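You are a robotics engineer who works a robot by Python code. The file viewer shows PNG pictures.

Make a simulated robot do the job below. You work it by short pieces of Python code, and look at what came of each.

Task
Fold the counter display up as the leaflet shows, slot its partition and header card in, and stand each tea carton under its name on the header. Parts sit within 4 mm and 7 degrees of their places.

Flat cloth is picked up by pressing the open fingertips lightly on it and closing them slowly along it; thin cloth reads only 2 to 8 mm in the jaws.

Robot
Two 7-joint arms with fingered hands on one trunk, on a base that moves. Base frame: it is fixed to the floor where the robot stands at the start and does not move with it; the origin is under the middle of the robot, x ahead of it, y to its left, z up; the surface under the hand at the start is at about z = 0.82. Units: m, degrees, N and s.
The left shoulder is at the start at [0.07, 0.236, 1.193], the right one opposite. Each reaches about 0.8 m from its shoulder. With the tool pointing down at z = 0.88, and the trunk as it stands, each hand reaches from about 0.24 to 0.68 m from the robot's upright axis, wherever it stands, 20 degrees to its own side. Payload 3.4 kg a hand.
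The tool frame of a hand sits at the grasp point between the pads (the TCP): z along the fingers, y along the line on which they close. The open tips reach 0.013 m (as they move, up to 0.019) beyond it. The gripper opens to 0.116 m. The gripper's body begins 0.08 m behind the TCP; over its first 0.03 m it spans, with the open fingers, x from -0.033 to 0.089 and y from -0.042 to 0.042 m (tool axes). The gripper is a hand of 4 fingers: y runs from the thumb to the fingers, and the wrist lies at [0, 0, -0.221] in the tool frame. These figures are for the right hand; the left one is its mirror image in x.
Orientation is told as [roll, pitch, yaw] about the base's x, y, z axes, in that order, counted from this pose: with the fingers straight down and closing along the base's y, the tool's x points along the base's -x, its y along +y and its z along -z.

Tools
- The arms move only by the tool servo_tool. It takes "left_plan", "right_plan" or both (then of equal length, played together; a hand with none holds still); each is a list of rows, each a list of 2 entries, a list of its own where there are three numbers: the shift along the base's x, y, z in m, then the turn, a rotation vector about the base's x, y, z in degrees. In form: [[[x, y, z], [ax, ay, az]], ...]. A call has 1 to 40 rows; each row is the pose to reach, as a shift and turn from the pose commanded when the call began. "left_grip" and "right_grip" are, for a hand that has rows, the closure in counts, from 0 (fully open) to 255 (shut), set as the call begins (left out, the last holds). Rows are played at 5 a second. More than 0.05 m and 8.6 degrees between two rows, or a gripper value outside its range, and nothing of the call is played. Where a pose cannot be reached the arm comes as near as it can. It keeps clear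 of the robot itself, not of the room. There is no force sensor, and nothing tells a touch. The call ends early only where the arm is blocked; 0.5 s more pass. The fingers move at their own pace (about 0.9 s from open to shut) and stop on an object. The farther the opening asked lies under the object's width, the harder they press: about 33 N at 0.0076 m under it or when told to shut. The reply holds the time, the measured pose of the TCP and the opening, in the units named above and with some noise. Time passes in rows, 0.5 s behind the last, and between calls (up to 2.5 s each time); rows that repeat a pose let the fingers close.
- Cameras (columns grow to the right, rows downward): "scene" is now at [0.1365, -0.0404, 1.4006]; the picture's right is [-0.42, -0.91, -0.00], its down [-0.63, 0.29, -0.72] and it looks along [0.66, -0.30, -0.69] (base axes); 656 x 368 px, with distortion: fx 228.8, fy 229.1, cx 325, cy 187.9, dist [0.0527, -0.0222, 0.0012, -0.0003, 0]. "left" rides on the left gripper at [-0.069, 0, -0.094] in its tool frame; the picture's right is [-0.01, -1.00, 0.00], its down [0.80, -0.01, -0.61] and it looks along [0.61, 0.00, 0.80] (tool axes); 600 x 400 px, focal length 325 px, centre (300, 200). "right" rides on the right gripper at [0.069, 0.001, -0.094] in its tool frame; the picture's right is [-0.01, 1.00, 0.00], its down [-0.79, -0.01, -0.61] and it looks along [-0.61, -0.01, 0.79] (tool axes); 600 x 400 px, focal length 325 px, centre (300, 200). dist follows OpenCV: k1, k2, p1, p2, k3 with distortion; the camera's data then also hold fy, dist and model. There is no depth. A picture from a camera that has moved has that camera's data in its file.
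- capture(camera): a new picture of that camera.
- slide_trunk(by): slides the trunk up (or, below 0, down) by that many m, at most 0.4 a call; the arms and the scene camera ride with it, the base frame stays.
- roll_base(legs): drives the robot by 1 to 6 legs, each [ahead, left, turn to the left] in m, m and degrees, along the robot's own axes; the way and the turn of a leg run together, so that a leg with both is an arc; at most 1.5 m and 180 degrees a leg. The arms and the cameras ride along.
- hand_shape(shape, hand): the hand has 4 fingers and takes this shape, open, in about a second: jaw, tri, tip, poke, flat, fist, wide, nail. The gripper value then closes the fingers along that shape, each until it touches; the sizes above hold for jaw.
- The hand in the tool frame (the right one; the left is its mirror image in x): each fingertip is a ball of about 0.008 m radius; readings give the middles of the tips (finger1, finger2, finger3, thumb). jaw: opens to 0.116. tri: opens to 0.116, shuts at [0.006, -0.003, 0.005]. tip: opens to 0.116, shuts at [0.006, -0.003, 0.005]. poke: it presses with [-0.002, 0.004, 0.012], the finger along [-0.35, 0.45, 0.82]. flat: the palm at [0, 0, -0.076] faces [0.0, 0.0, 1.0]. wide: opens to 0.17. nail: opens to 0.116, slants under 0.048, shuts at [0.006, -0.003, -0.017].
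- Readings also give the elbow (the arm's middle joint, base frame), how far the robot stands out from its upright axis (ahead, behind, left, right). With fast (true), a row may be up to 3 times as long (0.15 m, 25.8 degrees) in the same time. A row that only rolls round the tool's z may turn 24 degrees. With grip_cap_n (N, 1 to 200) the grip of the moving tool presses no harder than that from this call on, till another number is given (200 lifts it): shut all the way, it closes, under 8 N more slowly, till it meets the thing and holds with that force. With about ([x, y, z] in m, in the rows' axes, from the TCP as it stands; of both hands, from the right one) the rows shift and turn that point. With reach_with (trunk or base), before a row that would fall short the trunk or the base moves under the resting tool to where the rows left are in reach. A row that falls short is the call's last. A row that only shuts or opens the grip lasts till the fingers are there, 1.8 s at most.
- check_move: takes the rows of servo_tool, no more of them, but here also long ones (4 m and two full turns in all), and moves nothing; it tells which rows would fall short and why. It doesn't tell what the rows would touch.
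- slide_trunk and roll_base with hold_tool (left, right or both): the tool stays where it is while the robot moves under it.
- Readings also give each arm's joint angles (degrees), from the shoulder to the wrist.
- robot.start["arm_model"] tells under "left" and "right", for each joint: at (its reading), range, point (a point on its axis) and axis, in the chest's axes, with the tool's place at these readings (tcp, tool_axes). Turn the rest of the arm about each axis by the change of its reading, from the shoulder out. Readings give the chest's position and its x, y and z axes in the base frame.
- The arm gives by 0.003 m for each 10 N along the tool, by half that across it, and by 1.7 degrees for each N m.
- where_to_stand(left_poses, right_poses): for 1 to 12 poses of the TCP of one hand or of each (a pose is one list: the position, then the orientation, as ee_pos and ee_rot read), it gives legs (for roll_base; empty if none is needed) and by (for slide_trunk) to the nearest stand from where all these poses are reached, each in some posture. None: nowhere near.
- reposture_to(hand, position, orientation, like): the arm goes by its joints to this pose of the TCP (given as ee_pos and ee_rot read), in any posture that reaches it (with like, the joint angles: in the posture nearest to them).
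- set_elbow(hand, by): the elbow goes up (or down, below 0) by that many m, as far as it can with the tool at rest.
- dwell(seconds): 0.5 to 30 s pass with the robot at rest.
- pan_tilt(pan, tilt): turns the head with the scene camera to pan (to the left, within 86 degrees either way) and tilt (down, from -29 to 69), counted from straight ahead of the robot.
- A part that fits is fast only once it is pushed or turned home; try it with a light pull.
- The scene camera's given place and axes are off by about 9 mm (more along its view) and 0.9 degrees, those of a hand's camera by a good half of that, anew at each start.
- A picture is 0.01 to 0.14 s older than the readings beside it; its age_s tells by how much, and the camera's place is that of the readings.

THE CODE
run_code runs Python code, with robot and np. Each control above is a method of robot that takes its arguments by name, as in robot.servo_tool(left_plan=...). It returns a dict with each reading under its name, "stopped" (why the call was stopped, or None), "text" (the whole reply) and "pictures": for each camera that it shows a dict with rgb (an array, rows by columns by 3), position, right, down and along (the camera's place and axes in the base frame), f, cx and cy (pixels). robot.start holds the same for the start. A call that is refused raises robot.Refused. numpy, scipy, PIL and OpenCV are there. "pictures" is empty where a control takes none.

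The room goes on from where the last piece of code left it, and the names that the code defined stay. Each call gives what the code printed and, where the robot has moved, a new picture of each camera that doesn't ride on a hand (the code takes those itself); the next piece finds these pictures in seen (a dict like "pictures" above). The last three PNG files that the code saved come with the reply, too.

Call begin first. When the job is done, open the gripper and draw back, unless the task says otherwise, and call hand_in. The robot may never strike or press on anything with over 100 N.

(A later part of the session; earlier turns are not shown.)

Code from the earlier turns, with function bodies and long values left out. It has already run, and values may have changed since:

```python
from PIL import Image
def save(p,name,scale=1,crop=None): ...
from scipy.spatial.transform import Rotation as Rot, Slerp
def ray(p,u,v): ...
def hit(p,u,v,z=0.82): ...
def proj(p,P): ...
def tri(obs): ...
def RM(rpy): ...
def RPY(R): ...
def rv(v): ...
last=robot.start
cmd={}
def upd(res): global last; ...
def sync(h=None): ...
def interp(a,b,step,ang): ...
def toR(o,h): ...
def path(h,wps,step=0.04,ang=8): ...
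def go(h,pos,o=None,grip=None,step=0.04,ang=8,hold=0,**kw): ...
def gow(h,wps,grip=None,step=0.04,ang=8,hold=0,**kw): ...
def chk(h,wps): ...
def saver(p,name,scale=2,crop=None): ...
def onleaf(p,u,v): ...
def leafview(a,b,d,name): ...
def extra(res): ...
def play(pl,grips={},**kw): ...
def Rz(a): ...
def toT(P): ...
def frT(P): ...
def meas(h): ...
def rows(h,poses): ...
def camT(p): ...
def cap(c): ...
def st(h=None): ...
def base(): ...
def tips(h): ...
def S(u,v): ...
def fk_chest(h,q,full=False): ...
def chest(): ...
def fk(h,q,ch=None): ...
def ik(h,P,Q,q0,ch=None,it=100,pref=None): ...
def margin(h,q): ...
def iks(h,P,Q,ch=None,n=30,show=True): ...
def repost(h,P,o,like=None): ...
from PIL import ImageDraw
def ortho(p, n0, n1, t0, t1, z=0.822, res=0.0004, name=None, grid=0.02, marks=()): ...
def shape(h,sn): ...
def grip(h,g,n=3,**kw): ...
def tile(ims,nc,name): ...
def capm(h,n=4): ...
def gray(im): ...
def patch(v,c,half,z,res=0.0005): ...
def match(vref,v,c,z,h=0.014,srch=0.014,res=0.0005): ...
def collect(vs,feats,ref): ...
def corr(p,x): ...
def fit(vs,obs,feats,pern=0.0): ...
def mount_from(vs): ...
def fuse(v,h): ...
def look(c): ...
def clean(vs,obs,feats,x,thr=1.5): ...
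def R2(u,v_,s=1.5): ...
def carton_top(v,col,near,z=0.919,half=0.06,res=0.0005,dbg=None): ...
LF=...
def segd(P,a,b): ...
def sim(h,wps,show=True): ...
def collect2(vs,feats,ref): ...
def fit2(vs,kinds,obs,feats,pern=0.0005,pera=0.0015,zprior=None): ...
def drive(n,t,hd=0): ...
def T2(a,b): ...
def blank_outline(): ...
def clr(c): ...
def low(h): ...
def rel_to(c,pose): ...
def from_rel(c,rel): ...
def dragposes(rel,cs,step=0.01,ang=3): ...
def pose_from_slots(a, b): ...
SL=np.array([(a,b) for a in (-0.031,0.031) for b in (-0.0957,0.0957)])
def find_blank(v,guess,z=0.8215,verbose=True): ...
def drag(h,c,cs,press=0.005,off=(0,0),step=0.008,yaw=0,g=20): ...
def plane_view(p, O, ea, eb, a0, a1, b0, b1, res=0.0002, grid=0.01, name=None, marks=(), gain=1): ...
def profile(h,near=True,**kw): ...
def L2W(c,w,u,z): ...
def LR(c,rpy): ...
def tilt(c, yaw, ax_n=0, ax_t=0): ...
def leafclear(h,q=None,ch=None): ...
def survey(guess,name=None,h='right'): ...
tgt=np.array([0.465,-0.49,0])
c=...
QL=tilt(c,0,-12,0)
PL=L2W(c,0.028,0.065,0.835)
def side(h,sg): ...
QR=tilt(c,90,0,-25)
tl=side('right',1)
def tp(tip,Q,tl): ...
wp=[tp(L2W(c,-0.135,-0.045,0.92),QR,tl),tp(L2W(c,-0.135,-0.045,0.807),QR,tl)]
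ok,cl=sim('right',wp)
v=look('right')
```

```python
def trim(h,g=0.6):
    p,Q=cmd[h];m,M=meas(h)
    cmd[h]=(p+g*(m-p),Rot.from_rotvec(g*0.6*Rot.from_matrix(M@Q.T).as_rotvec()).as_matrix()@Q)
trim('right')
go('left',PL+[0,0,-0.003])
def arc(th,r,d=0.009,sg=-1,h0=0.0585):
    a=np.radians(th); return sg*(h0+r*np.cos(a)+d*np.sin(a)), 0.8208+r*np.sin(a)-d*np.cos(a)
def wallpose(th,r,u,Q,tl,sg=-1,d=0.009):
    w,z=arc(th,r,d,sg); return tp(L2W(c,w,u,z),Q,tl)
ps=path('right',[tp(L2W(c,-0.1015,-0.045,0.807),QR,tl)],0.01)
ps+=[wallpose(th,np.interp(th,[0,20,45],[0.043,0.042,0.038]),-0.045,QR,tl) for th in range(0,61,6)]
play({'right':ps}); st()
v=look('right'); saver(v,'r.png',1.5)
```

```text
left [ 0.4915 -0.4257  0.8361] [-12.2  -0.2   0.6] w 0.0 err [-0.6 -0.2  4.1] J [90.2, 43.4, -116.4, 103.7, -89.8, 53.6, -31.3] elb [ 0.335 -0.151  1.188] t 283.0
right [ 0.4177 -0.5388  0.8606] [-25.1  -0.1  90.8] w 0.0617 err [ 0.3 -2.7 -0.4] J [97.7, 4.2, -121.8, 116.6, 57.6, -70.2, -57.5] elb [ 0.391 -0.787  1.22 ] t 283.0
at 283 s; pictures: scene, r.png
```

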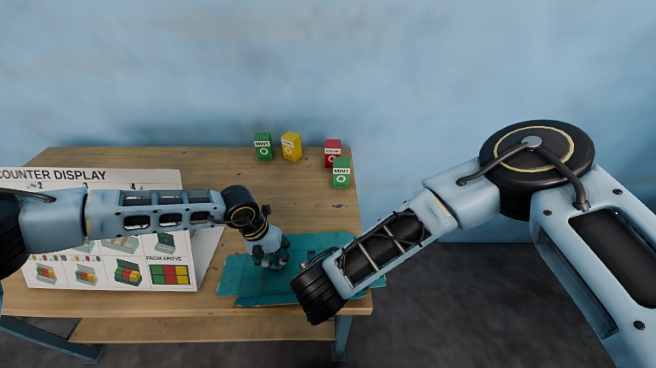

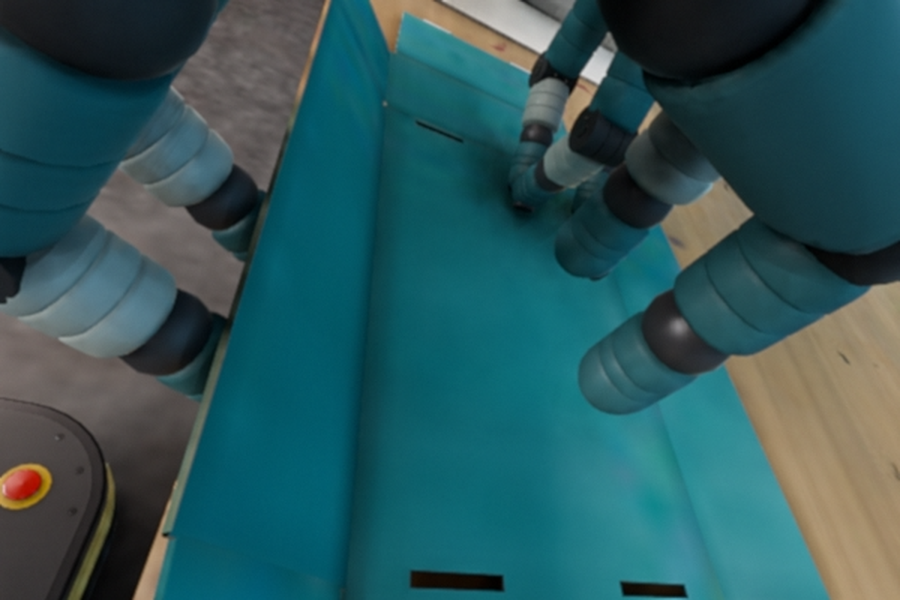

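```python
upd(robot.pan_tilt(pan=5,tilt=60)); s=look('scene'); save(s,'a.png',4,(190,130,450,300))
l=look('left'); save(l,'l.png',1.5)
print(last['left_fingertips'],last['right_fingertips'])
for uv in ((457,580),(653,590),(440,131)): print(hit(v,*R2(*uv),0.8215))
print([L2W(c,a,b,0.8215) for a,b in SL])
```

```text
[[-0.0183, 0.0073, 0.0035], [0.0189, 0.0057, 0.0033], [0.0193, -0.0058, 0.0049], [-0.0193, -0.0048, 0.0057]] [[0.0195, 0.0387, -0.0055], [-0.0196, 0.038, -0.0048], [-0.0191, -0.0386, -0.0056], [0.0187, -0.0383, -0.0049]]
[ 0.4428 -0.5865  0.8215]
[ 0.5076 -0.5847  0.8215]
[ 0.4341 -0.3928  0.8215]
[array([ 0.4346, -0.5867,  0.8215]), array([ 0.4329, -0.3953,  0.8215]), array([ 0.4966, -0.5861,  0.8215]), array([ 0.4949, -0.3947,  0.8215])]
at 284 s; pictures: scene, a.png, l.png
```

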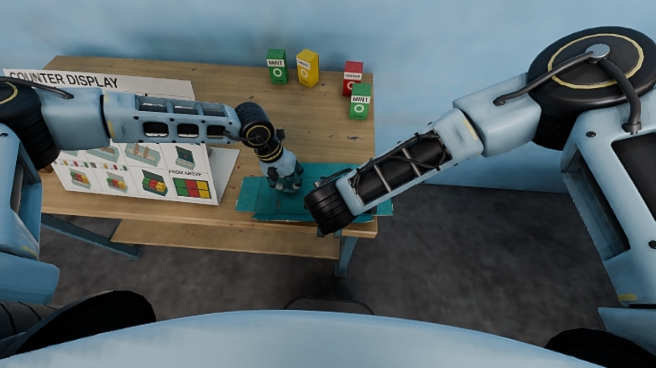

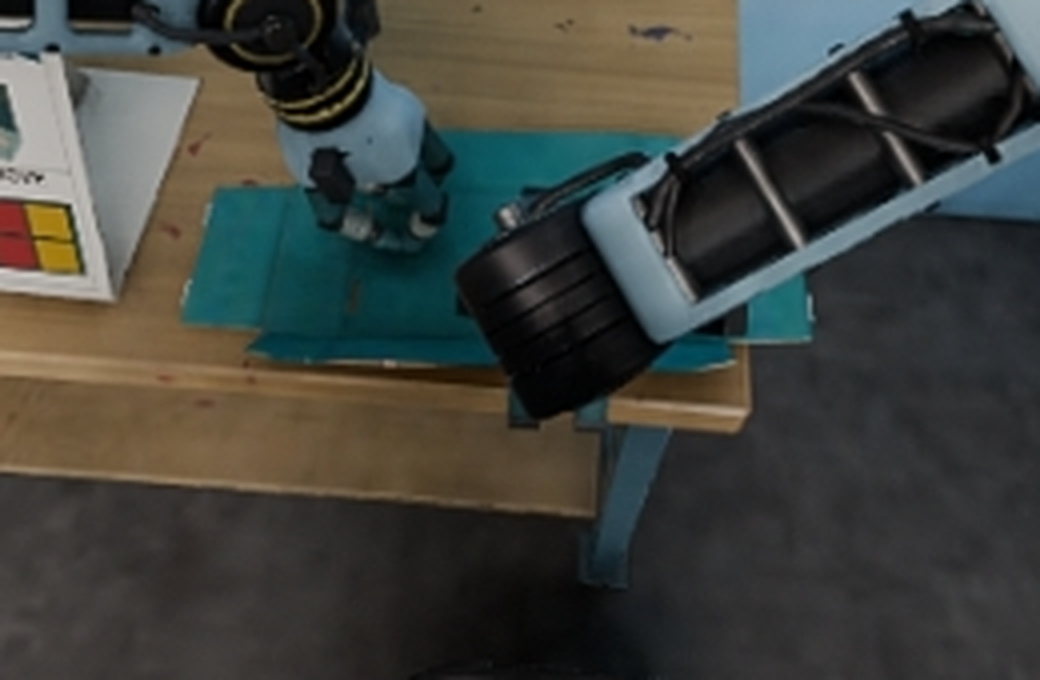

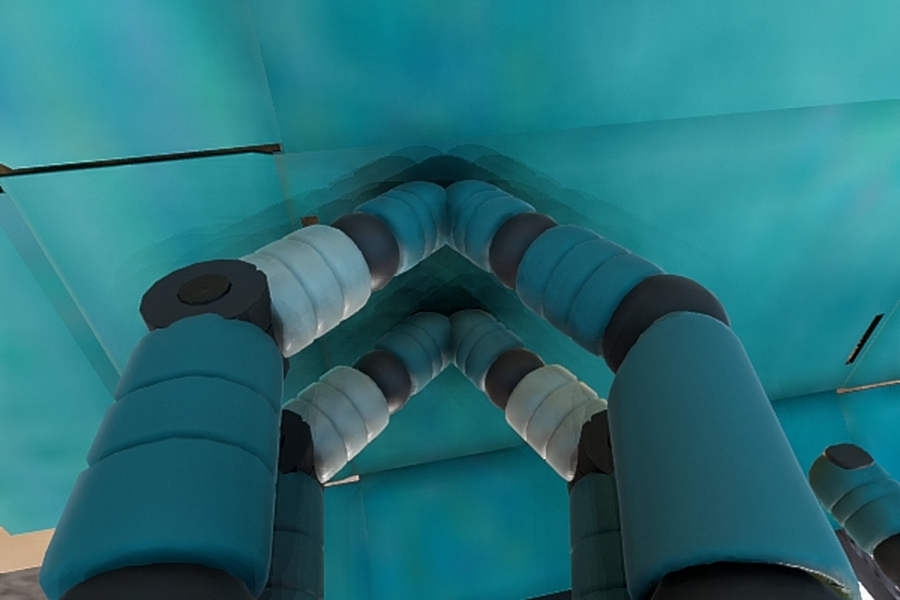

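```python
play({'right':[wallpose(th,0.038,-0.045,QR,tl) for th in range(66,111,5)]+[wallpose(110,0.038,-0.045,QR,tl)]*2}); st()
v=look('right'); saver(v,'r.png',1.5)
play({'right':[wallpose(th,0.038,-0.045,QR,tl) for th in (100,90,80,70,60)]+[tp(L2W(c,-0.105,-0.045,0.845),QR,tl)]}); 
v=look('right'); saver(v,'r2.png',1.5)
def wallangle(v,px,u,sg=-1,h0=0.0585):
    # px on wall's top edge (any u): intersect ray with cylinder radius 0.05 round the hinge
    d=Rz(-c[2])@ray(v,*px); o=Rz(-c[2])@(v['position']-np.r_[c[:2],0])-[sg*h0,0,0.8208]
    a=d[0]**2+d[2]**2;b=2*(o[0]*d[0]+o[2]*d[2]);cc=o[0]**2+o[2]**2-0.05**2;t=(-b-np.sqrt(b*b-4*a*cc))/2/a;X=o+t*d
    return np.degrees(np.arctan2(X[2],sg*X[0])),X[1]
```

```text
left [ 0.492  -0.4261  0.8367] [-12.2  -0.3   0.6] w 0.0 err [-0.2 -0.6  4.7] J [90.1, 43.4, -116.5, 103.8, -90.2, 53.4, -31.2] elb [ 0.335 -0.151  1.188] t 286.7
right [ 0.4493 -0.5388  0.8711] [-25.1  -0.1  90.9] w 0.0613 err [ 0.5 -3.  -0.3] J [99.1, 6.4, -120.7, 112.9, 60.6, -67.9, -63.9] elb [ 0.393 -0.802  1.231] t 286.7
at 289 s; pictures: scene, r.png, r2.png
```

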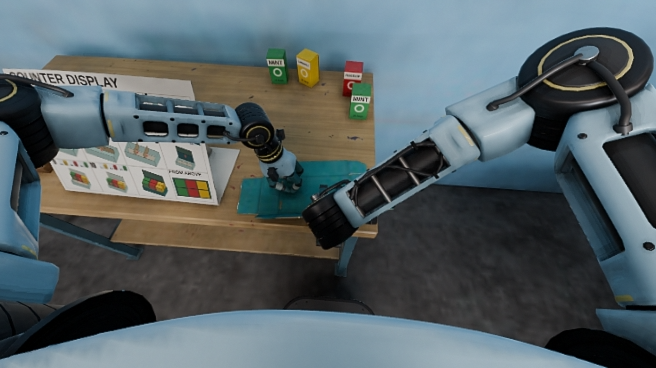

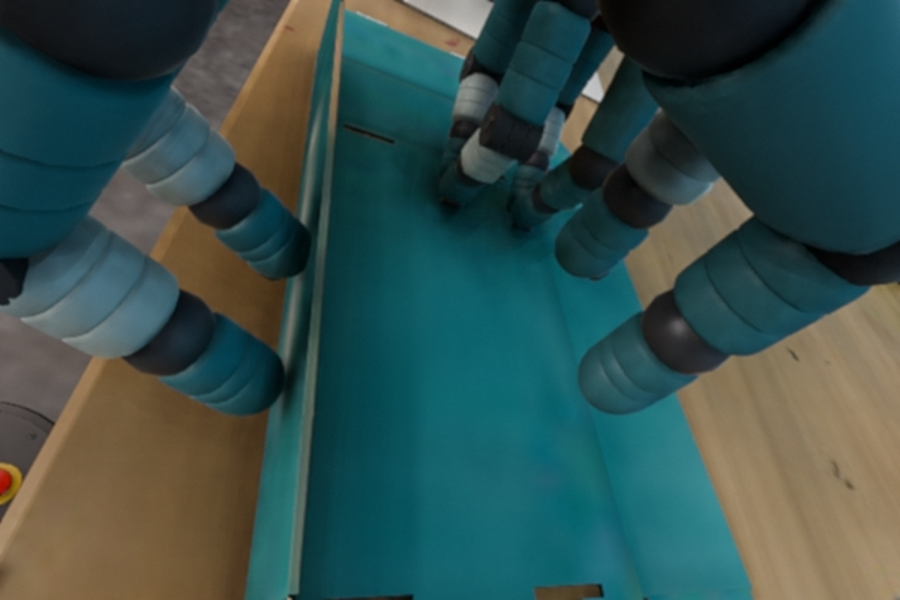

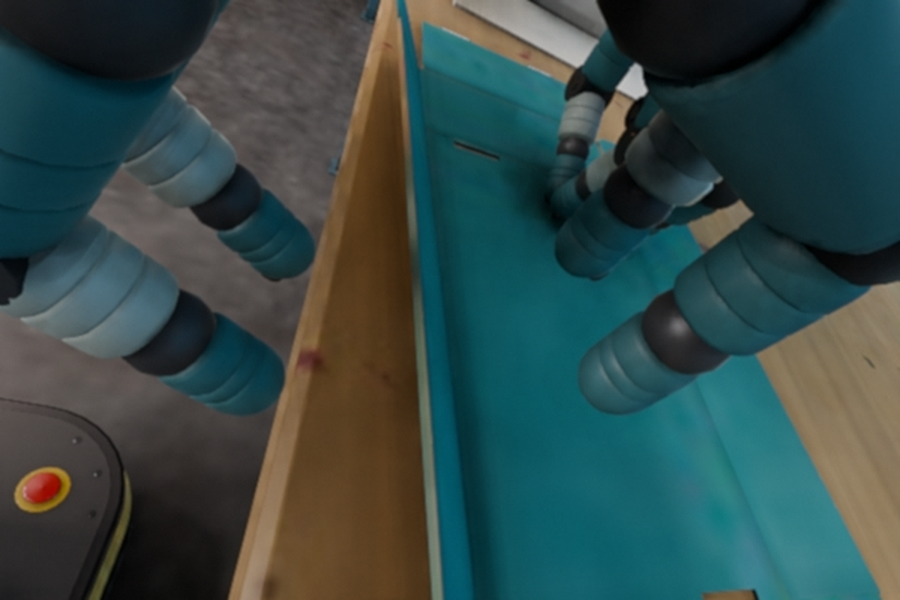

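```python
for uv in ((476,598),(421,70),(476,150),(730,595),(878,598),(760,355)): print(uv,hit(v,*R2(*uv),0.8215))
go('right',[0.40,-0.60,0.93],QR,step=0.03)
go('right',[0.44,-0.62,1.0],[0,0,90],grip=0)
v=look('right'); saver(v,'r.png',1.5)
c1=find_blank(v,c); ortho(v,0.34,0.62,-0.72,-0.26,z=0.8215,res=0.0004,name='o.png')
```

```text
(476, 598) [ 0.4256 -0.5911  0.8215]
(421, 70) [ 0.401  -0.3502  0.8215]
(476, 150) [ 0.4322 -0.403   0.8215]
(730, 595) [ 0.5146 -0.5855  0.8215]
(878, 598) [ 0.5921 -0.5822  0.8215]
(760, 355) [ 0.5883 -0.4786  0.8215]
blank [ 0.474  -0.4946] 6.47 slots 3 scale 0.996
at 291 s; pictures: scene, r.png, o.png
```

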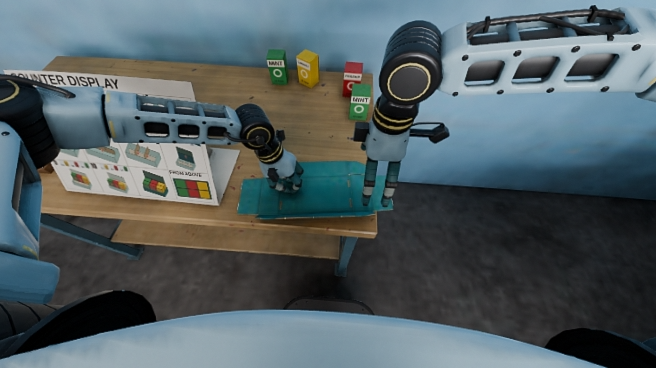

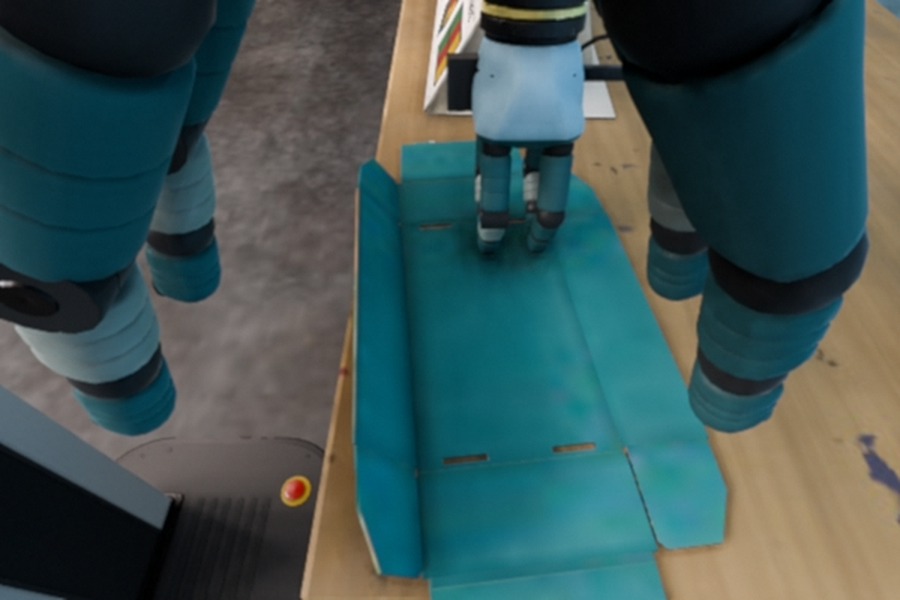

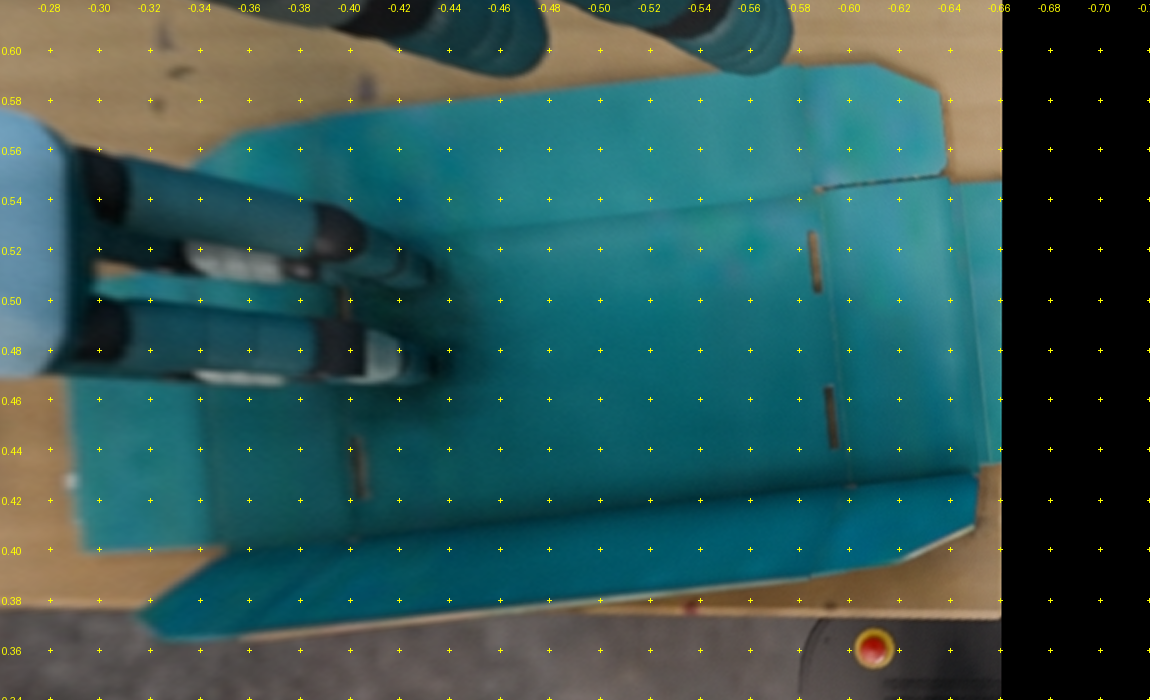

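```python
c_old=c.copy(); c=c1
print(wallangle(v,R2(355,445),0),wallangle(v,R2(357,200),0))
w,z=arc(110,0.038); X=L2W(c_old,w,-0.045,z); Xl=Rz(-c[2])@(X-np.r_[c[:2],0]); print(Xl)
dw,dz=-(Xl[0]+0.0585),Xl[2]-0.8208
print(np.degrees(np.arctan2(dz,dw)+np.arcsin(0.009/np.hypot(dw,dz))))
```

```text
(np.float64(54.380250028941134), np.float64(-0.09593151430022645)) (np.float64(55.210087873370874), np.float64(0.08604088535664545))
[-0.0671 -0.0342  0.8596]
90.60569896635887
at 291 s; pictures: none, as the robot has not moved
```

```python
go('right',[0.40,-0.66,1.02],[0,0,90]); shape('right','jaw'); grip('right',255,grip_cap_n=8)
p0,Q0=cmd['left']; go('left',p0+[0,0,0.02],step=0.008); trim('left')
QL=tilt(c,0,0,0); PL=L2W(c,0.031,0.0,0.835)
go('left',PL+[0,0,0.07],QL,step=0.02); grip('left',0); trim('left')
go('left',PL+[0,0,0.02],step=0.02);trim('left')
l=look('left'); c1=find_blank(l,c)
go('left',PL+[0,0,-0.004],step=0.006); st('left'); print(low('left'))
QR=tilt(c,90,0,-45); tl=np.array([0,0,0.0045])
def dd(th): return 0.009+0.006*abs(np.sin(np.radians(th))*0.707+np.cos(np.radians(th))*0.707)
wp=[tp(L2W(c,-0.15,-0.03,0.95),QR,tl),tp(L2W(c,-0.125,0.0,0.85),QR,tl)]
sim('right',wp); chk('right',wp+[wallpose(125,0.038,0,QR,tl,d=dd(125))])
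l=look('left'); save(l,'l.png',1.5)
```

```text
slots []
left [ 0.504  -0.4925  0.8339] [ 0.  -0.1  6.7] w 0.116 err [-0.8 -1.3  2.9] J [90.3, 21.4, -116.6, 91.7, -90.8, 63.4, -12.9] elb [ 0.383 -0.246  1.192] t 305.3
0.8203500957195495
ok False margin 3 {'fore': 0.357, 'upper': 0.436, 'hand': 0.259, 'cam': 0.362, 'fing': 0.235} q [  94.  -20. -131.  121.   42.  -90.  -31.]
right hand would fall short: row 1, 2 (row 1: the arm would meet the robot's body; short by 0.037 m and 11.0 degrees; another posture of the arm reaches the last pose; with reach_with the robot looks for a place from which the rows are in reach)
right fingertips at the last pose, as now bent (base frame): [[0.256, -0.623, 0.853], [0.263, -0.586, 0.854], [0.271, -0.587, 0.861], [0.263, -0.624, 0.861]]
at 305 s; pictures: scene, l.png
```

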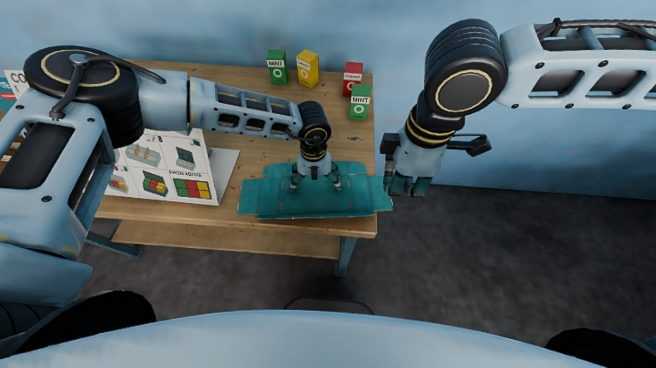

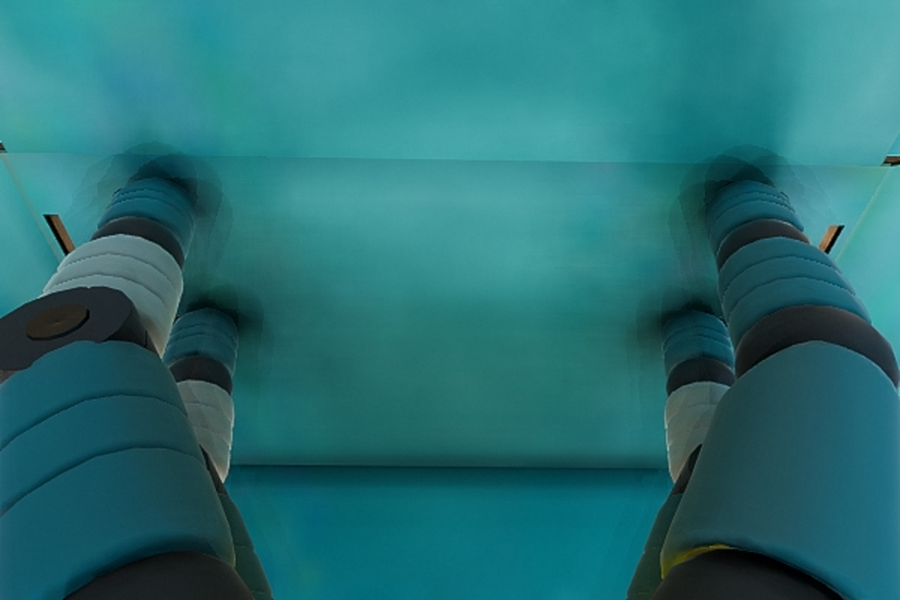

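```python
go('left',PL+[0,0,0.07],step=0.02)
drive(-0.04,-0.54)
def hold(h,P,Q,press=0.004,g=None):
    go(h,P+[0,0,0.05],Q,step=0.03,grip=g); trim(h)
    go(h,P+[0,0,0.012],Q,step=0.015); trim(h,0.4)
    go(h,P+[0,0,-press],Q,step=0.006); st(h)
hold('left',PL,QL)
wp=[tp(L2W(c,-0.15,-0.03,0.95),QR,tl),tp(L2W(c,-0.125,0.0,0.85),QR,tl)]
sim('right',wp); r_=chk('right',wp+[wallpose(125,0.038,0,QR,tl,d=dd(125))])
```

```text
base (array([-0.0421, -0.5398]), 0.0, 1.2064)
left [ 0.5037 -0.4908  0.8347] [ 0.  -0.1  6.6] w 0.116 err [-1.1  0.4  3.7] J [83.8, 7.9, -111.3, 58.2, -83.6, 67.8, -33.1] elb [ 0.295 -0.294  1.169] t 312.3
ok True margin 7 {'fore': 0.357, 'upper': 0.51, 'hand': 0.259, 'cam': 0.362, 'fing': 0.235} q [  96.   -6. -132.  116.   35.  -78.  -43.]
every row is in reach
right fingertips at the last pose, as now bent (base frame): [[0.256, -0.621, 0.853], [0.264, -0.584, 0.854], [0.272, -0.585, 0.861], [0.264, -0.622, 0.861]]
at 312 s; pictures: scene
```

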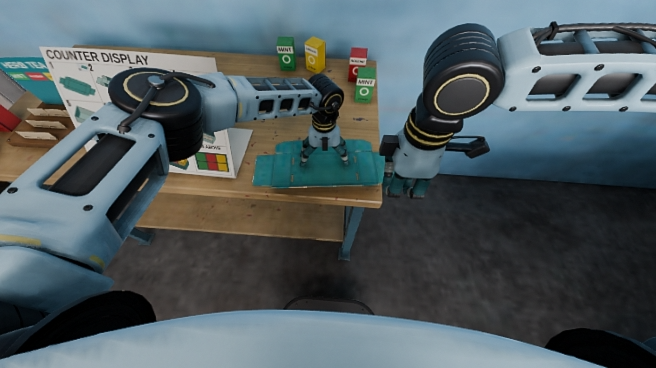

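```python
gow('right',wp[:1]); trim('right'); gow('right',[wp[1]+(0.02,)]); trim('right')
ps=path('right',[wallpose(60,0.038,0,QR,tl,d=dd(60))],0.01)+[wallpose(th,0.038,0,QR,tl,d=dd(th)) for th in list(range(65,126,5))+[125,125]]
play({'right':ps}); st()
l=look('left'); save(l,'l.png',1.5); lpush=l
play({'right':[wallpose(th,0.038,0,QR,tl,d=dd(th)) for th in (115,105,95,85,75)]+[tp(L2W(c,-0.105,0,0.853),QR,tl)]})
l=look('left'); save(l,'l2.png',1.5)
gow('right',[tp(L2W(c,-0.125,-0.02,0.90),QR,tl),(L2W(c,-0.04,-0.16,0.97),tilt(c,90,0,0))]); grip('right',0)
v=look('right'); saver(v,'r.png',1.5); c1=find_blank(v,c)
```

```text
left [ 0.5061 -0.4901  0.8334] [-0.1 -0.2  6.7] w 0.1157 err [1.3 1.  2.4] J [83.5, 7.8, -111.3, 57.8, -83.7, 67.5, -33.2] elb [ 0.299 -0.293  1.165] t 320.0
right [ 0.426  -0.4997  0.8622] [-45.    0.   96.6] w 0.0001 err [-0.2  0.4  1.3] J [96.8, -2.5, -131.3, 104.0, 37.0, -67.0, -53.1] elb [ 0.301 -0.742  1.223] t 320.0
blank [ 0.4755 -0.4943] 6.05 slots 3 scale 0.9925
at 326 s; pictures: scene, l.png, l2.png, r.png
```

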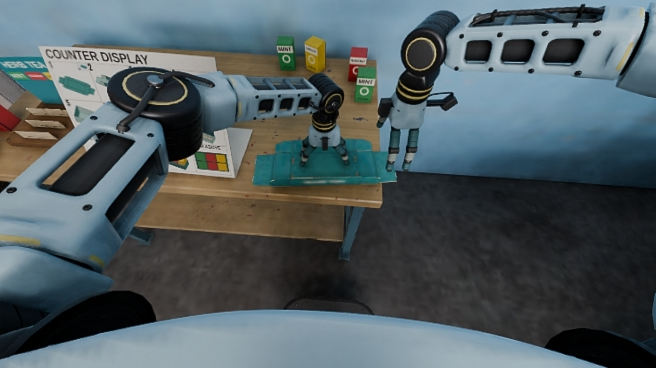

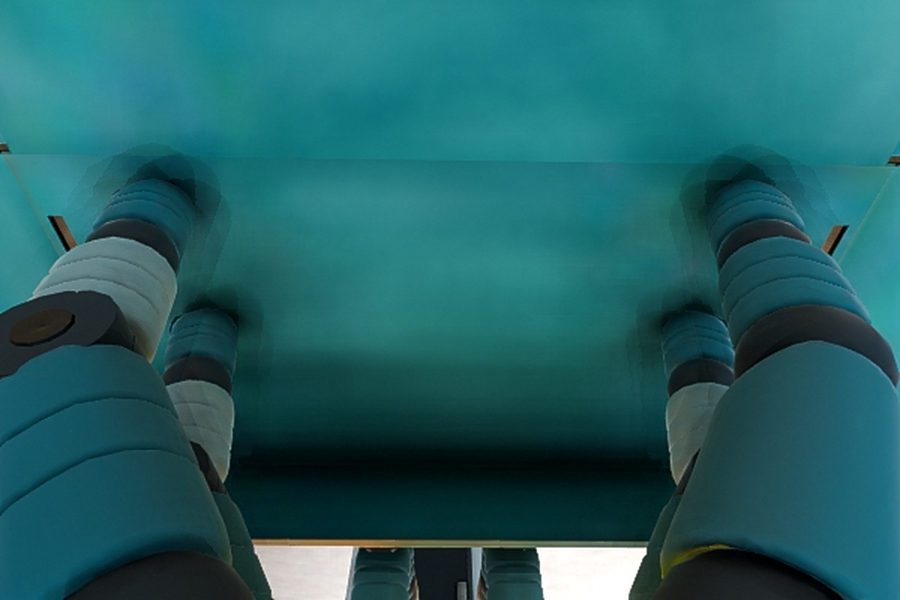

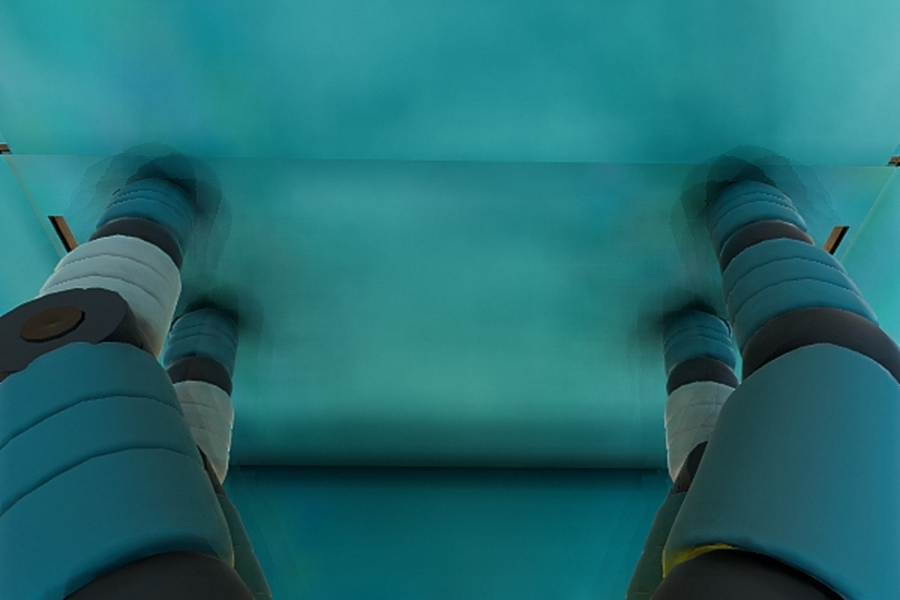

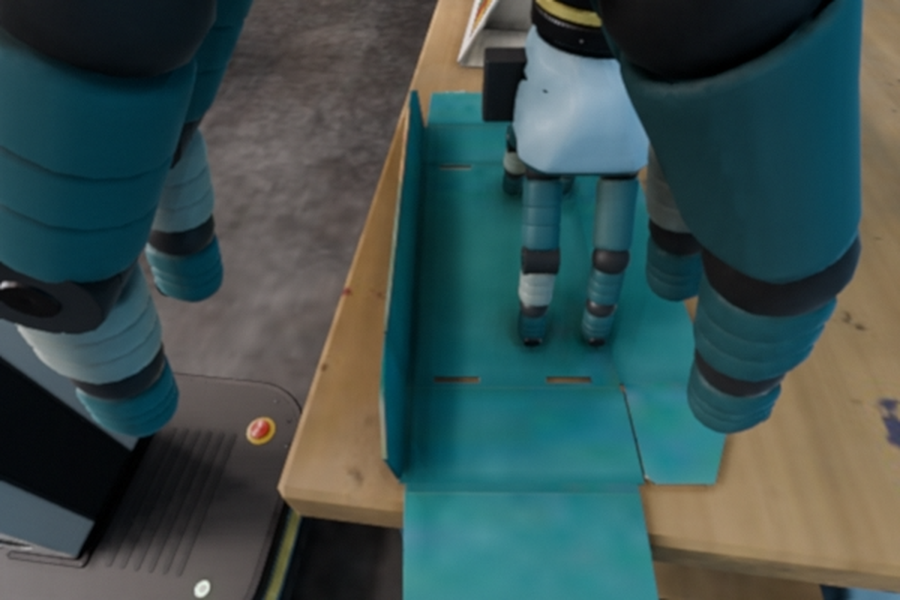

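```python
c=c1
print('rest',wallangle(v,R2(386,330),0),wallangle(v,R2(406,130),0))
print('pushed',wallangle(lpush,(450/1.5,542/1.5),0))
def W2L(X,cc=None):
    cc=c if cc is None else cc
    return Rz(-cc[2])@(np.array(X)-np.r_[cc[:2],0])
print(W2L(hit(lpush,300,466/1.5,0.8215)),W2L(hit(lpush,300,160/1.5,0.8215)))
for uv in ((412,385),(622,385),(644,484),(714,484),(640,491),(405,491),(425,163)): print(uv,W2L(hit(v,*R2(*uv),0.8215)))
```

```text
rest (np.float64(80.91770035538833), np.float64(-0.09470587394554966)) (np.float64(80.50231103474471), np.float64(0.07237779131899802))
pushed (np.float64(124.1149852487299), np.float64(-0.00014425088065995323))
[-0.0569 -0.0005  0.8215] [0.0592 0.0011 0.8215]
(412, 385) [-0.0568 -0.0984  0.8215]
(622, 385) [ 0.0597 -0.0981  0.8215]
(644, 484) [ 0.059  -0.1519  0.8215]
(714, 484) [ 0.093  -0.1517  0.8215]
(640, 491) [ 0.0563 -0.1552  0.8215]
(405, 491) [-0.0572 -0.1556  0.8215]
(425, 163) [-0.0568  0.1011  0.8215]
at 326 s; pictures: none, as the robot has not moved
```

```python
def pushfront(thmax,u=0):
    QR=tilt(c,90,0,-45); tl=np.array([0,0,0.0045])
    grip('right',255,grip_cap_n=8)
    gow('right',[tp(L2W(c,-0.125,-0.04,0.92),QR,tl)]); trim('right'); gow('right',[tp(L2W(c,-0.10,u,0.856),QR,tl)+(0.02,)]); trim('right')
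    ths=list(np.arange(80,thmax,5))+[thmax]*3
    play({'right':path('right',[wallpose(80,0.038,u,QR,tl,d=dd(80))],0.01)+[wallpose(th,0.038,u,QR,tl,d=dd(th)) for th in ths]}); st('right')
    l=look('left')
    play({'right':[wallpose(th,0.038,u,QR,tl,d=dd(th)) for th in np.arange(thmax-10,74,-10)]+[tp(L2W(c,-0.105,u,0.855),QR,tl)]})
    gow('right',[tp(L2W(c,-0.125,-0.02,0.90),QR,tl),(L2W(c,-0.04,-0.16,0.97),tilt(c,90,0,0))]); grip('right',0)
    return l
lpush=pushfront(135); save(lpush,'l.png',1.5)
v=look('right'); c=find_blank(v,c)
def wallmarks(v,name,sg=-1,angs=(80,85,90,95,100),rot=True,sc=2,h0=0.0585):
    im=Image.fromarray(v['rgb']).resize((int(v['rgb'].shape[1]*sc),int(v['rgb'].shape[0]*sc)),Image.LANCZOS);d=ImageDraw.Draw(im)
    for s_ in ([sg] if sg else [-1,1]):
      for a in angs:
        for u in (-0.097,0,0.097):
            w,z=arc(a,0.05,0,s_,h0);x,y=proj(v,L2W(c,w,u,z))[0]*sc
            d.ellipse([x-1.5,y-1.5,x+1.5,y+1.5],fill='red' if a==90 else 'yellow')
    if rot: im=im.rotate(180)
    im.save(name)
wallmarks(v,'r.png')
```

```text
right [ 0.4359 -0.4973  0.8583] [-44.9   0.1  96.1] w 0.0 err [1.3 1.3 1.1] J [94.9, -2.0, -130.5, 101.2, 36.7, -66.4, -55.3] elb [ 0.301 -0.742  1.214] t 337.9
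blank [ 0.4776 -0.4935] 6.0 slots 3 scale 0.9951
at 344 s; pictures: scene, l.png, r.png
```

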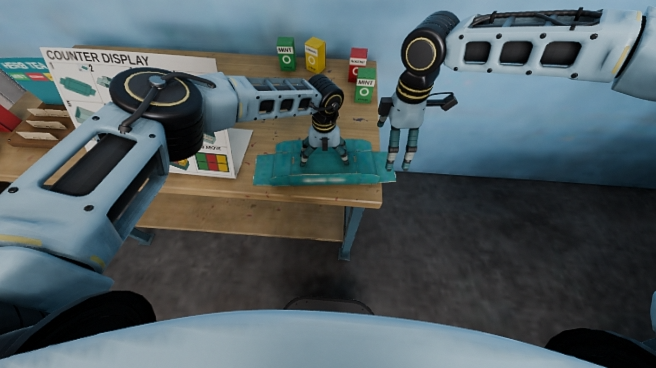

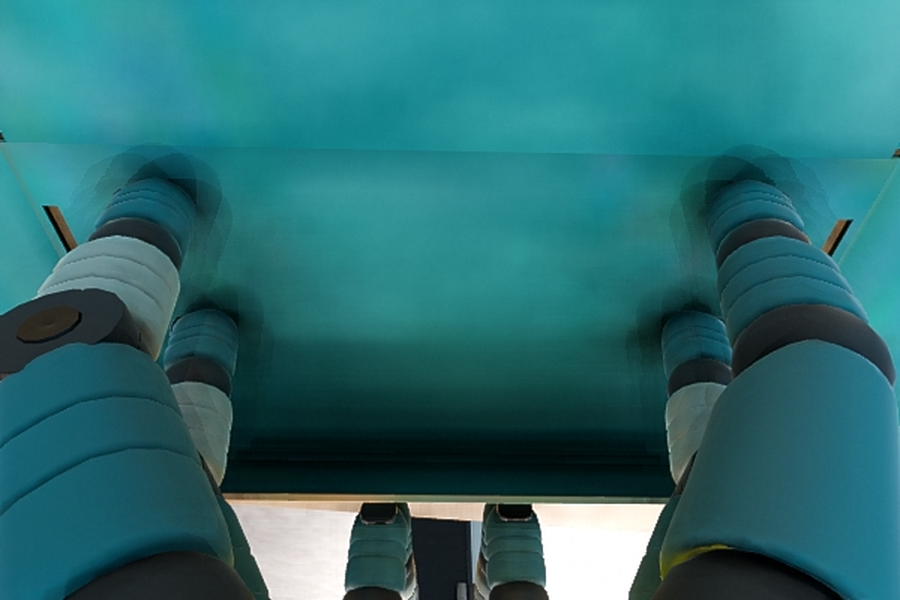

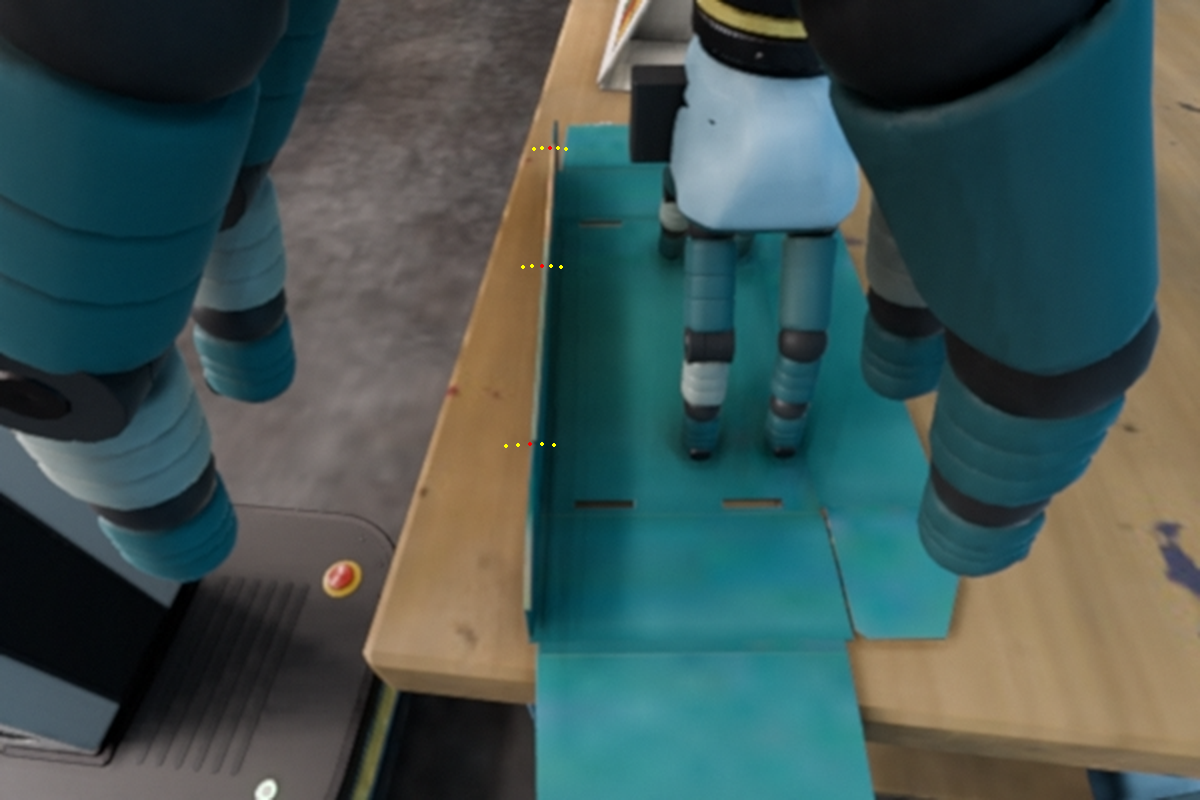

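```python
def park_left():
    p0,Q0=cmd['left']; b=base()[0]
    gow('left',[(p0+[0,0,0.07],None,0.025),([p0[0]-0.04,p0[1],1.12],None),([b[0]+0.33,b[1]+0.30,1.16],[0,0,0])])
park_left()
go('right',[0.40,-0.62,1.0],[0,0,90])
drive(0.03,-0.54)
def regrip_move(c0,c1,w,yaw,u=0,h='right',z=0.861,lift=0.006,mid=None,g=150,dry=False):
    Q=tilt(c0,yaw); P=L2W(c0,w,u,z)
    rel=rel_to(c0,(P+[0,0,lift],Q))
    cs=[c0]+(mid or [])+[c1]
    ps=dragposes(rel,cs,step=0.02,ang=7)
    ok,cl=sim(h,[(P+[0,0,0.06],Q),(P,Q)]+ps[::3]+ps[-1:])
    if dry or not ok or cl<0.01: print('not run'); return
    go(h,P+[0,0,0.06],Q,grip=g); trim(h); go(h,P,Q,step=0.02); trim(h,0.4); go(h,P,Q)
    grip(h,255,n=4,grip_cap_n=15); st(h); print(last[h+'_fingertips'])
    go(h,P+[0,0,lift],step=0.004)
    play({h:ps}); p0,Q0=cmd[h]
    go(h,p0-[0,0,lift],step=0.004,hold=1); st(h)
    grip(h,g,n=2); go(h,p0+[0,0,0.06],step=0.02)
c,v=survey(c)
regrip_move(c,np.array([0.462,-0.49,-180]),-0.0575,90,mid=[np.array([0.50,-0.50,-20]),np.array([0.50,-0.50,-160])])
c,v=survey(np.array([0.462,-0.49,0]),'o.png')
```

```text
base (array([ 0.0287, -0.537 ]), 0.1999999999999993, 1.2103)
blank [ 0.4773 -0.4932] 5.88 slots 2 scale 0.9963
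ok True margin 7 {'fore': 0.156, 'upper': 0.436, 'hand': 0.15, 'cam': 0.138, 'fing': 0.099} q [ 100.   -9. -133.   64.  123.  -57.   60.]
right [ 0.4175 -0.4984  0.8618] [-0.1 -0.1 95.9] w 0.0 err [-2.6  0.6  0.8] J [100.0, 1.4, -122.5, 93.8, 99.2, -57.4, -99.1] elb [ 0.374 -0.756  1.243] t 361.6
[[0.0191, 0.0075, 0.004], [-0.0187, 0.0065, 0.0045], [-0.0196, -0.0062, 0.0046], [0.0194, -0.0042, 0.0029]]
right [ 0.5185 -0.4899  0.861 ] [ -0.1  -0.2 -90. ] w 0.0 err [-1.   0.1  0. ] J [91.7, -4.4, -120.0, 63.8, 106.0, -64.1, 64.1] elb [ 0.371 -0.73   1.208] t 369.3
blank [ 0.4607 -0.4874] -2.91 slots 4 scale 0.9939
at 375 s; pictures: scene, o.png
```

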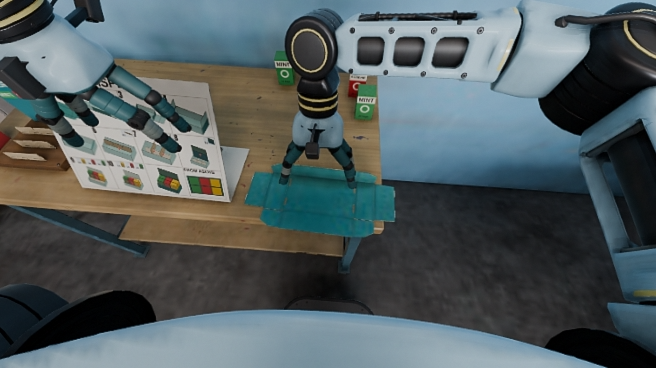

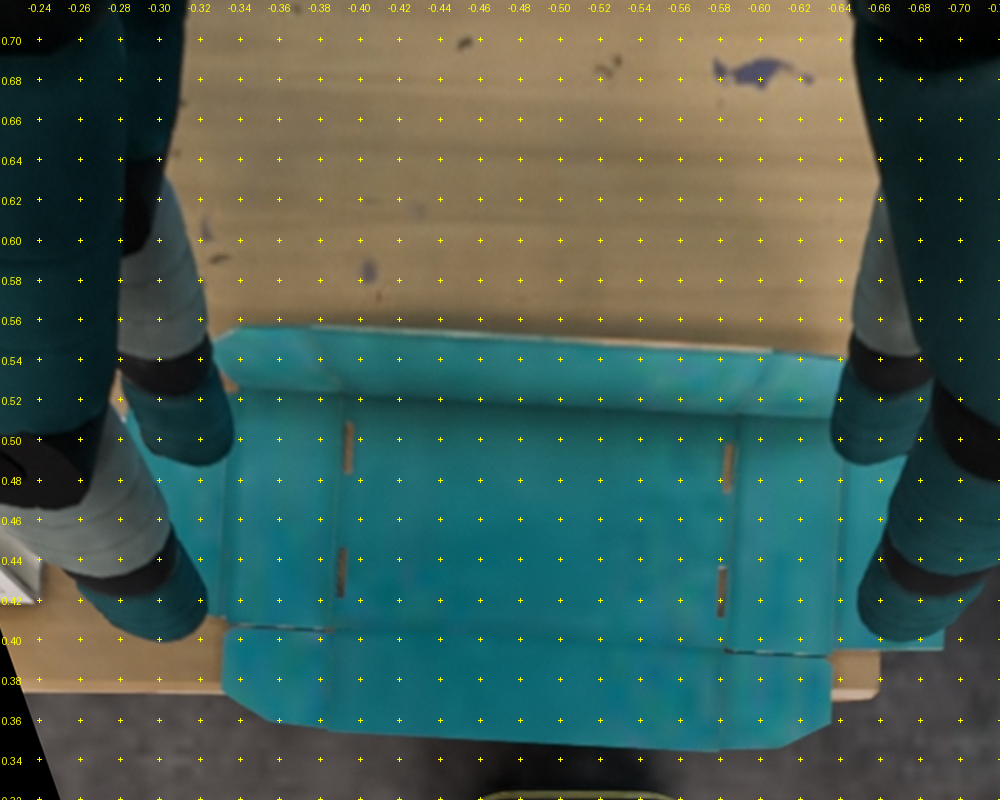

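```python
go('right',[0.40,-0.66,1.02],[0,0,0],grip=150)
drive(-0.06,-0.60)
QL=tilt(c,0,0,0); PL=L2W(c,0.021,0.0,0.835)
tlu=np.array([-0.019,0,0.0045])
def wpose(th,r=None):
    r=np.interp(th,[0,20,45],[0.043,0.042,0.040]) if r is None else r
    return wallpose(th,r,0,tilt(c,0,0,-np.interp(th,[0,40,90,135],[62,58,42,42])),tlu)
Q0_=tilt(c,0,0,-62)
wp=[tp(L2W(c,-0.14,-0.02,0.95),tilt(c,0,0,-40),tlu),tp(L2W(c,-0.135,0,0.807),Q0_,tlu),tp(L2W(c,-0.1015,0,0.807),Q0_,tlu)]
allp=wp+[wpose(th) for th in range(0,136,15)]
for P,Q in allp: print(np.round(P+Q@[0.019,0,0.0045],3),np.round(P+Q@[0.089,0,-0.08],3),np.round(W2L(P+Q@[-0.033,0,-0.08]),3))
sim('left',[([0.44,-0.45,1.05],QL),(PL,QL)])
sim('right',allp); r_=chk('right',allp)
```

```text
base (array([-0.058 , -0.6027]), -0.3000000000000007, 1.2146)
[ 0.291 -0.499  0.926] [ 0.183 -0.493  0.945] [-0.184 -0.02   1.024]
[ 0.308 -0.48   0.773] [ 0.201 -0.474  0.751] [-0.203 -0.     0.859]
[ 0.341 -0.481  0.773] [ 0.234 -0.476  0.751] [-0.17  -0.     0.859]
[ 0.341 -0.481  0.778] [ 0.234 -0.476  0.756] [-0.17  -0.     0.864]
[ 0.34  -0.481  0.79 ] [ 0.233 -0.476  0.771] [-0.168 -0.     0.877]
[ 0.343 -0.481  0.801] [ 0.234 -0.476  0.785] [-0.164  0.     0.889]
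[ 0.347 -0.482  0.811] [ 0.238 -0.476  0.8  ] [-0.156 -0.     0.901]
[ 0.351 -0.482  0.821] [ 0.241 -0.476  0.819] [-0.144  0.     0.914]
[ 0.357 -0.482  0.829] [ 0.248 -0.477  0.836] [-0.13   0.     0.925]
[ 0.365 -0.483  0.835] [ 0.257 -0.477  0.851] [-0.114 -0.     0.933]
[ 0.376 -0.483  0.836] [ 0.267 -0.478  0.852] [-0.103  0.     0.934]
[ 0.386 -0.484  0.835] [ 0.278 -0.478  0.85 ] [-0.092 -0.     0.932]
[ 0.396 -0.484  0.83 ] [ 0.288 -0.479  0.846] [-0.083  0.     0.928]
ok True margin 8 {'fore': 0.176, 'upper': 0.243, 'hand': 0.183, 'cam': 0.188, 'fing': 0.122} q [  83.   19. -110.   67.  -88.   67.  -44.]
ok True margin 3 {'fore': 0.279, 'upper': 0.506, 'hand': 0.206, 'cam': 0.252, 'fing': 0.139} q [  67.   -8. -107.   80.   27.  -83.   16.]
right hand would fall short: row 2 (row 2: the arm would meet the robot's body; short by 0.01 m and 1.0 degrees; another posture of the arm reaches the last pose; with reach_with the robot looks for a place from which the rows are in reach)
right fingertips at the last pose, as now bent (base frame): [[0.248, -0.548, 0.83], [0.274, -0.558, 0.856], [0.253, -0.617, 0.856], [0.226, -0.608, 0.83]]
at 378 s; pictures: scene
```

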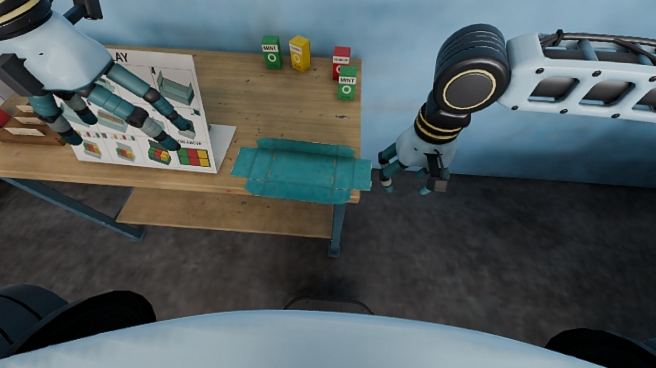

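```python
drive(-0.06,-0.50)
def wpose(th,r=None):
    r=np.interp(th,[0,20,45],[0.043,0.042,0.040]) if r is None else r
    return wallpose(th,r,0,tilt(c,0,0,-np.interp(th,[0,40,90,135],[60,56,42,36])),tlu)
Q0_=tilt(c,0,0,-60)
wp=[tp(L2W(c,-0.14,-0.02,0.95),tilt(c,0,0,-35),tlu),tp(L2W(c,-0.128,0,0.807),Q0_,tlu),tp(L2W(c,-0.1015,0,0.807),Q0_,tlu)]
allp=wp+[wpose(th) for th in range(0,136,15)]
ok,cl=sim('left',[([0.42,-0.45,1.05],QL),(PL,QL)]); assert ok and cl>0.02
go('left',[0.42,-0.45,1.05],QL); hold('left',PL,QL,0.0045)
r_=chk('right',allp); assert 'every row' in r_['text']
gow('right',wp[:1]); trim('right'); gow('right',[wp[1]+(0.025,)]); trim('right')
ps=path('right',[wp[2]],0.01)+[wpose(th) for th in range(0,61,6)]
play({'right':ps}); st()
l=look('left'); save(l,'l.png',1.5); v=look('right'); saver(v,'r.png',1.5)
```

```text
base (array([-0.0601, -0.5028]), 0.0, 1.2139)
ok True margin 9 {'fore': 0.173, 'upper': 0.237, 'hand': 0.185, 'cam': 0.173, 'fing': 0.125} q [  81.   -0. -110.   49.  -84.   69.  -43.]
left [ 0.4817 -0.4881  0.8339] [ 0.1 -0.2 -2.9] w 0.115 err [0.1 0.4 3.4] J [80.3, 1.1, -108.4, 51.0, -86.3, 69.4, -42.1] elb [ 0.276 -0.285  1.158] t 387.1
every row is in reach
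right fingertips at the last pose, as now bent (base frame): [[0.246, -0.547, 0.834], [0.275, -0.558, 0.856], [0.254, -0.617, 0.856], [0.225, -0.608, 0.834]]
left [ 0.4827 -0.488   0.8331] [ 0.1 -0.1 -2.9] w 0.1152 err [1.  0.5 2.6] J [81.1, 0.9, -109.4, 51.0, -84.9, 69.2, -42.3] elb [ 0.277 -0.286  1.16 ] t 395.3
right [ 0.3592 -0.4823  0.8394] [  0.  -50.3  -3.1] w 0.0484 err [0.3 0.  0.2] J [76.8, 2.2, -124.5, 106.1, 21.7, -90.6, 38.6] elb [ 0.276 -0.722  1.135] t 395.3
at 395 s; pictures: scene, l.png, r.png
```

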